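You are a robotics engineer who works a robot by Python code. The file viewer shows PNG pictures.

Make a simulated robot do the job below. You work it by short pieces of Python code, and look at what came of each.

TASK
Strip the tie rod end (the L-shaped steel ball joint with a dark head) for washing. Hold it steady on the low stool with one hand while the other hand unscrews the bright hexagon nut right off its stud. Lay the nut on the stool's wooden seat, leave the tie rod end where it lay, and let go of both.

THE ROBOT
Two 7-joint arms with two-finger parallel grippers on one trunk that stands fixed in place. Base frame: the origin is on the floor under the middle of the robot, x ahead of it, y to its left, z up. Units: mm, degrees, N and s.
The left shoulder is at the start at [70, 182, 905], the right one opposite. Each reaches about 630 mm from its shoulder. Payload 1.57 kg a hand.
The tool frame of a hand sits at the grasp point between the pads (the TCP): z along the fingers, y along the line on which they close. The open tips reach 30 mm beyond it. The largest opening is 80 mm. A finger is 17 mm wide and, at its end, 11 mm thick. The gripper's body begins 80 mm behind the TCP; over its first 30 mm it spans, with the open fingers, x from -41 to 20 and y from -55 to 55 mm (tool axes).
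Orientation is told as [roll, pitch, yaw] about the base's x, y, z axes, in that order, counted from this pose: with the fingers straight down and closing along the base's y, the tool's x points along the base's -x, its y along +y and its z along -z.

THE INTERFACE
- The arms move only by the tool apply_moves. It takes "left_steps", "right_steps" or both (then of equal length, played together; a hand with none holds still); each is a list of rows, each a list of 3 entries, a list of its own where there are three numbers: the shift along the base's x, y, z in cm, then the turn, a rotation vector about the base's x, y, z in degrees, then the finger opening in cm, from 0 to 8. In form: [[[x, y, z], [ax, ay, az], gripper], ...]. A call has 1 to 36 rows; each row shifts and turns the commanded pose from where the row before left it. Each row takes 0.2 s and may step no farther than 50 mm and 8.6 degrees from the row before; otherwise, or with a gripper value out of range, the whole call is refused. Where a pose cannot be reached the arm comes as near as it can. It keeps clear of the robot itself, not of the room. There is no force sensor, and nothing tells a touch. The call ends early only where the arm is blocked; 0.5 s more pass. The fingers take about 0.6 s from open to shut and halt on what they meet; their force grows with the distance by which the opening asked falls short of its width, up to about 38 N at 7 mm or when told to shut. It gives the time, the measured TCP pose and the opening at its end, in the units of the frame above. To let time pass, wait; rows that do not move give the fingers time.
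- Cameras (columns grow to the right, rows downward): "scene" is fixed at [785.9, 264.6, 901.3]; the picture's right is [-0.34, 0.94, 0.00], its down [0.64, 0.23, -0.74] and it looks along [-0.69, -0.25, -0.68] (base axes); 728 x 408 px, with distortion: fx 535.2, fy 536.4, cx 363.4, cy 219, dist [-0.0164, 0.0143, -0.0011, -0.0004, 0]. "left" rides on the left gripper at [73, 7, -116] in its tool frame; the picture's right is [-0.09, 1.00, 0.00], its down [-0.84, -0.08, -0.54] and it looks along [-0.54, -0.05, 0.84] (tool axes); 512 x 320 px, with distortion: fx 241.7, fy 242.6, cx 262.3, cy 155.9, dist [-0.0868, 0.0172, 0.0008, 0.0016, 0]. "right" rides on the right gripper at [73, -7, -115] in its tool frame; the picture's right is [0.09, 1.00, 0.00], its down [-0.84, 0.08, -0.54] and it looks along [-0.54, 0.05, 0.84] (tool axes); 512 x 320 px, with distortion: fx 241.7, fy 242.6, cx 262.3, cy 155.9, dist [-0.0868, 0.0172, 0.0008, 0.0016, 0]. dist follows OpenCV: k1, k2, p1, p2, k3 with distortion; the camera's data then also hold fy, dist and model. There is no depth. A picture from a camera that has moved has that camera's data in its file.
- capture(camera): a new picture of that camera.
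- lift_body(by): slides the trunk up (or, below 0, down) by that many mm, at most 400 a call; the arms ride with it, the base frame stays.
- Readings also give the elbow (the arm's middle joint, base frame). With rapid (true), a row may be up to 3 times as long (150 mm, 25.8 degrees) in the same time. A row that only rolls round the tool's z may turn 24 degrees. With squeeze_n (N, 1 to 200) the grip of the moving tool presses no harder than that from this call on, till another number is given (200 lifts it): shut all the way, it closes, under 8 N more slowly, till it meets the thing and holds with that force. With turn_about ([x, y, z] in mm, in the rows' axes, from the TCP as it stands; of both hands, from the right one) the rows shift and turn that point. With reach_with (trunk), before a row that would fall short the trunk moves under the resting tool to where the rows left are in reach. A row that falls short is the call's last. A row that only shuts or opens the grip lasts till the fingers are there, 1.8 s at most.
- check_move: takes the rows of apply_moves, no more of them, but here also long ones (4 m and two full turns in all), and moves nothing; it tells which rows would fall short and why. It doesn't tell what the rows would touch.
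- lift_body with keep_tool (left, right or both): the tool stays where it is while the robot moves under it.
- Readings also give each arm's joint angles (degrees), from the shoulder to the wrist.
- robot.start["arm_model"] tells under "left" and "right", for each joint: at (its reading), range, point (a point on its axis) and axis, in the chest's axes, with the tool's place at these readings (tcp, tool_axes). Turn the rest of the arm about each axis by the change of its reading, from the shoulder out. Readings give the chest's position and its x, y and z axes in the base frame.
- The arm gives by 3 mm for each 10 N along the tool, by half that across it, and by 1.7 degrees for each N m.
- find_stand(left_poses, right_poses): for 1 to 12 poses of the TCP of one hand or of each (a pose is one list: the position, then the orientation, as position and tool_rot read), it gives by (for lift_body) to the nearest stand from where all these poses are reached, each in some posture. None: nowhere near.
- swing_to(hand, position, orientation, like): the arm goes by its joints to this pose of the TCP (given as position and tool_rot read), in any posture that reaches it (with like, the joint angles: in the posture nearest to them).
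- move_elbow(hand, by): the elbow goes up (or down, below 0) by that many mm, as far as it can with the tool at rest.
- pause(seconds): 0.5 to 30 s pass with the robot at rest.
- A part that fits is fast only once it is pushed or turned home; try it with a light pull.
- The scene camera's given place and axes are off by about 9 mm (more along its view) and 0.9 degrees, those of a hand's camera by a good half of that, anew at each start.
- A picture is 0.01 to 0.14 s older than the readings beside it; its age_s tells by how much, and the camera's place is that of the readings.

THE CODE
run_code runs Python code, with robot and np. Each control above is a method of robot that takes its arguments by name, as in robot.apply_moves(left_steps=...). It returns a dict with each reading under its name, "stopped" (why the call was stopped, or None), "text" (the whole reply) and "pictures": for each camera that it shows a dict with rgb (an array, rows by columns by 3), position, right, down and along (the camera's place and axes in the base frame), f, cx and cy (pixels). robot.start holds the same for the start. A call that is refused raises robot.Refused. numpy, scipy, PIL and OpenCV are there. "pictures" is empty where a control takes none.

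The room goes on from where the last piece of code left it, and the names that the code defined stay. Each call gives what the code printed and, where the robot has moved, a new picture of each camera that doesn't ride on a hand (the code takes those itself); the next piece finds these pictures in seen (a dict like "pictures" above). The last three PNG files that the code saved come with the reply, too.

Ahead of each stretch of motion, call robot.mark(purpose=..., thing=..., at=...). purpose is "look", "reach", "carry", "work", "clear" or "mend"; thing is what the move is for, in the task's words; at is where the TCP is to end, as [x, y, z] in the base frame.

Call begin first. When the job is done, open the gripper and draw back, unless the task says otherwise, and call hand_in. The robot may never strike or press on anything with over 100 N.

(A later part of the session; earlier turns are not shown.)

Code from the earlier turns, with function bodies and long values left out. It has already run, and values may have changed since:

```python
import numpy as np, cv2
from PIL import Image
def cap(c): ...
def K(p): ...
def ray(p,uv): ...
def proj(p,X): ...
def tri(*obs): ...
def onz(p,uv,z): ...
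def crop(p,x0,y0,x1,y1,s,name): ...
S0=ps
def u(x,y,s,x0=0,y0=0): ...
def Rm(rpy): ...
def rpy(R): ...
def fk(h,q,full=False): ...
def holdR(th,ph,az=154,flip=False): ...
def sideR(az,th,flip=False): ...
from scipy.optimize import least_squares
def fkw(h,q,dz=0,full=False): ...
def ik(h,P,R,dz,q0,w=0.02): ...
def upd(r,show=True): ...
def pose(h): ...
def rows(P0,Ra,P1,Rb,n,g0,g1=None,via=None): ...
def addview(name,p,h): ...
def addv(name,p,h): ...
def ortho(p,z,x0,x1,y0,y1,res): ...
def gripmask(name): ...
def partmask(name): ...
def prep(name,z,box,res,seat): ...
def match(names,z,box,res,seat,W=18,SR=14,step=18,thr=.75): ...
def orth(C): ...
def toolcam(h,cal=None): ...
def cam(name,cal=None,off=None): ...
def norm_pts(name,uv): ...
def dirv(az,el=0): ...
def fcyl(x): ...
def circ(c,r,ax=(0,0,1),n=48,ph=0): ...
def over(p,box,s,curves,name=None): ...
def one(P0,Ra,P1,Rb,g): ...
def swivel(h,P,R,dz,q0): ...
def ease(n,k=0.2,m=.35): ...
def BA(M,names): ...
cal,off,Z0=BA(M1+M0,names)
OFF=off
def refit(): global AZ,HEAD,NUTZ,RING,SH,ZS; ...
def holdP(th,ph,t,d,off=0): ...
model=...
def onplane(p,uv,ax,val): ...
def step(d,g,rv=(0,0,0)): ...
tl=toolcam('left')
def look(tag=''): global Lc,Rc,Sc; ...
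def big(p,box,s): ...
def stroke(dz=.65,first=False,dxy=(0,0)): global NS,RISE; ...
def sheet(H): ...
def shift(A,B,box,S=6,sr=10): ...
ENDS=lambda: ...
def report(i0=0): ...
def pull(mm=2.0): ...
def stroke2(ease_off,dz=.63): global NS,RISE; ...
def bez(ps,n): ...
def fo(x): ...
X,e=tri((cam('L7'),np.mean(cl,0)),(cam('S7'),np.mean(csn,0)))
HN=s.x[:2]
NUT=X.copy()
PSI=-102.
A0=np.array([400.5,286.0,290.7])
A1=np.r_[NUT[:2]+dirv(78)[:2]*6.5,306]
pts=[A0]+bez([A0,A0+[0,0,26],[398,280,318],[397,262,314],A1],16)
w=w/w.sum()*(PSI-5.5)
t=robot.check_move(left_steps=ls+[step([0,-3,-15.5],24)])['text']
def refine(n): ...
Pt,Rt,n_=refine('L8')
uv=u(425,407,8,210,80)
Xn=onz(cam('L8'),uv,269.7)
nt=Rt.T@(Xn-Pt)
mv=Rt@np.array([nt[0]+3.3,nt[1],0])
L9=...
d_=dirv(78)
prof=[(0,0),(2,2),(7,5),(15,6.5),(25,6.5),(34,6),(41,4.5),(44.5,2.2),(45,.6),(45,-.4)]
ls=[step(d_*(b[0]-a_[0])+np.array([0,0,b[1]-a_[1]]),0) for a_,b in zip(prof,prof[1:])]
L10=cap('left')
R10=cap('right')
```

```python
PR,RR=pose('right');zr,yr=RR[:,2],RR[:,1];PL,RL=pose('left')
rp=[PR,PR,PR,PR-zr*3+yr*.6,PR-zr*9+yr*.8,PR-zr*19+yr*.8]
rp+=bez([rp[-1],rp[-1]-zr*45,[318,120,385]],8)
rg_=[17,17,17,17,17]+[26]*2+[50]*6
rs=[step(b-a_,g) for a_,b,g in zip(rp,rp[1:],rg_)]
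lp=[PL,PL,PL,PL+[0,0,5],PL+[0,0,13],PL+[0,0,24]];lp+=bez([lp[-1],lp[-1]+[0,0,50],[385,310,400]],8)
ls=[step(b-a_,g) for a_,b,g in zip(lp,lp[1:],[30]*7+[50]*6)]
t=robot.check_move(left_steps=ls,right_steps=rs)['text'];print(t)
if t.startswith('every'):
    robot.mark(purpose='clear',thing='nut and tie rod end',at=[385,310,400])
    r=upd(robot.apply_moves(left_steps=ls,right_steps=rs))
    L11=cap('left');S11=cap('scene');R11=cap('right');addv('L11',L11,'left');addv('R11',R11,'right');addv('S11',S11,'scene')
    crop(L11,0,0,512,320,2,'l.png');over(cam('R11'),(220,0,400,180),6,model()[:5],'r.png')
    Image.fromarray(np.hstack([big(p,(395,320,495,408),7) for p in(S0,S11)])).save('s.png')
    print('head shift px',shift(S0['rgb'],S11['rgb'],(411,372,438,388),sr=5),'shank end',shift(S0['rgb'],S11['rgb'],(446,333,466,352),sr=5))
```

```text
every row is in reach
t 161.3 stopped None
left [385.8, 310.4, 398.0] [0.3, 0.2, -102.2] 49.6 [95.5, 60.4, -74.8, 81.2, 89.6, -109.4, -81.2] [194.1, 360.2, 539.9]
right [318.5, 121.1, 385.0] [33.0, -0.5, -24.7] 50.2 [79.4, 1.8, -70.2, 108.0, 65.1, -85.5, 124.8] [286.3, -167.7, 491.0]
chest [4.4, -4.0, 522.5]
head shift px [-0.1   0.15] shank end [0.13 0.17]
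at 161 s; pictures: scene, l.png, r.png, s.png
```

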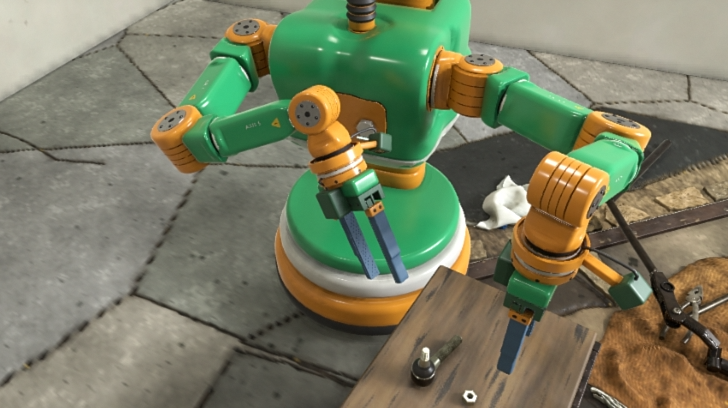

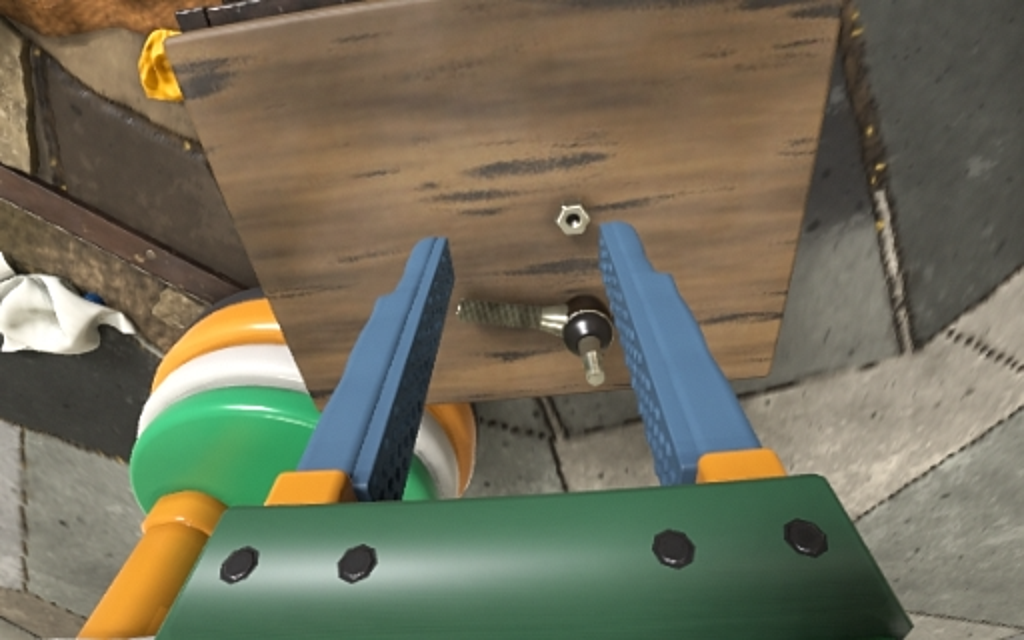

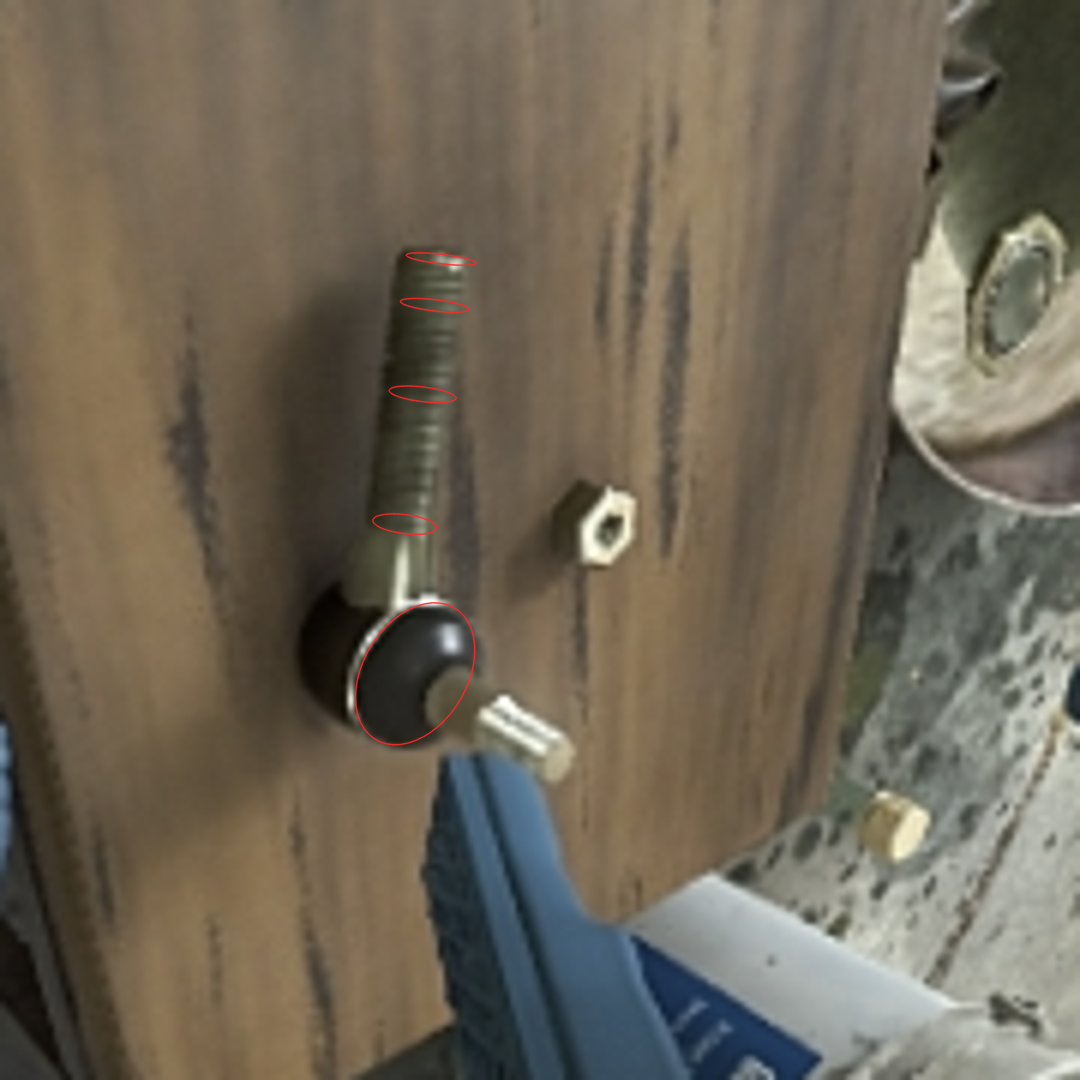

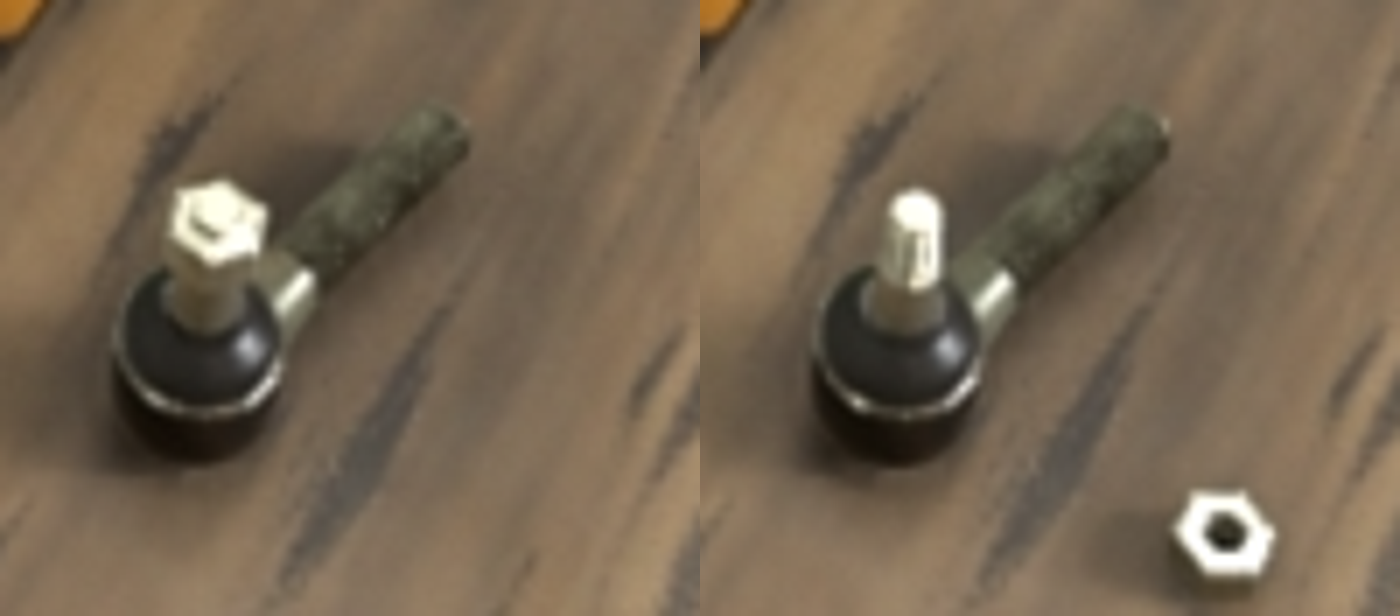

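Request:
hand_in()

```text
Handed in.
```

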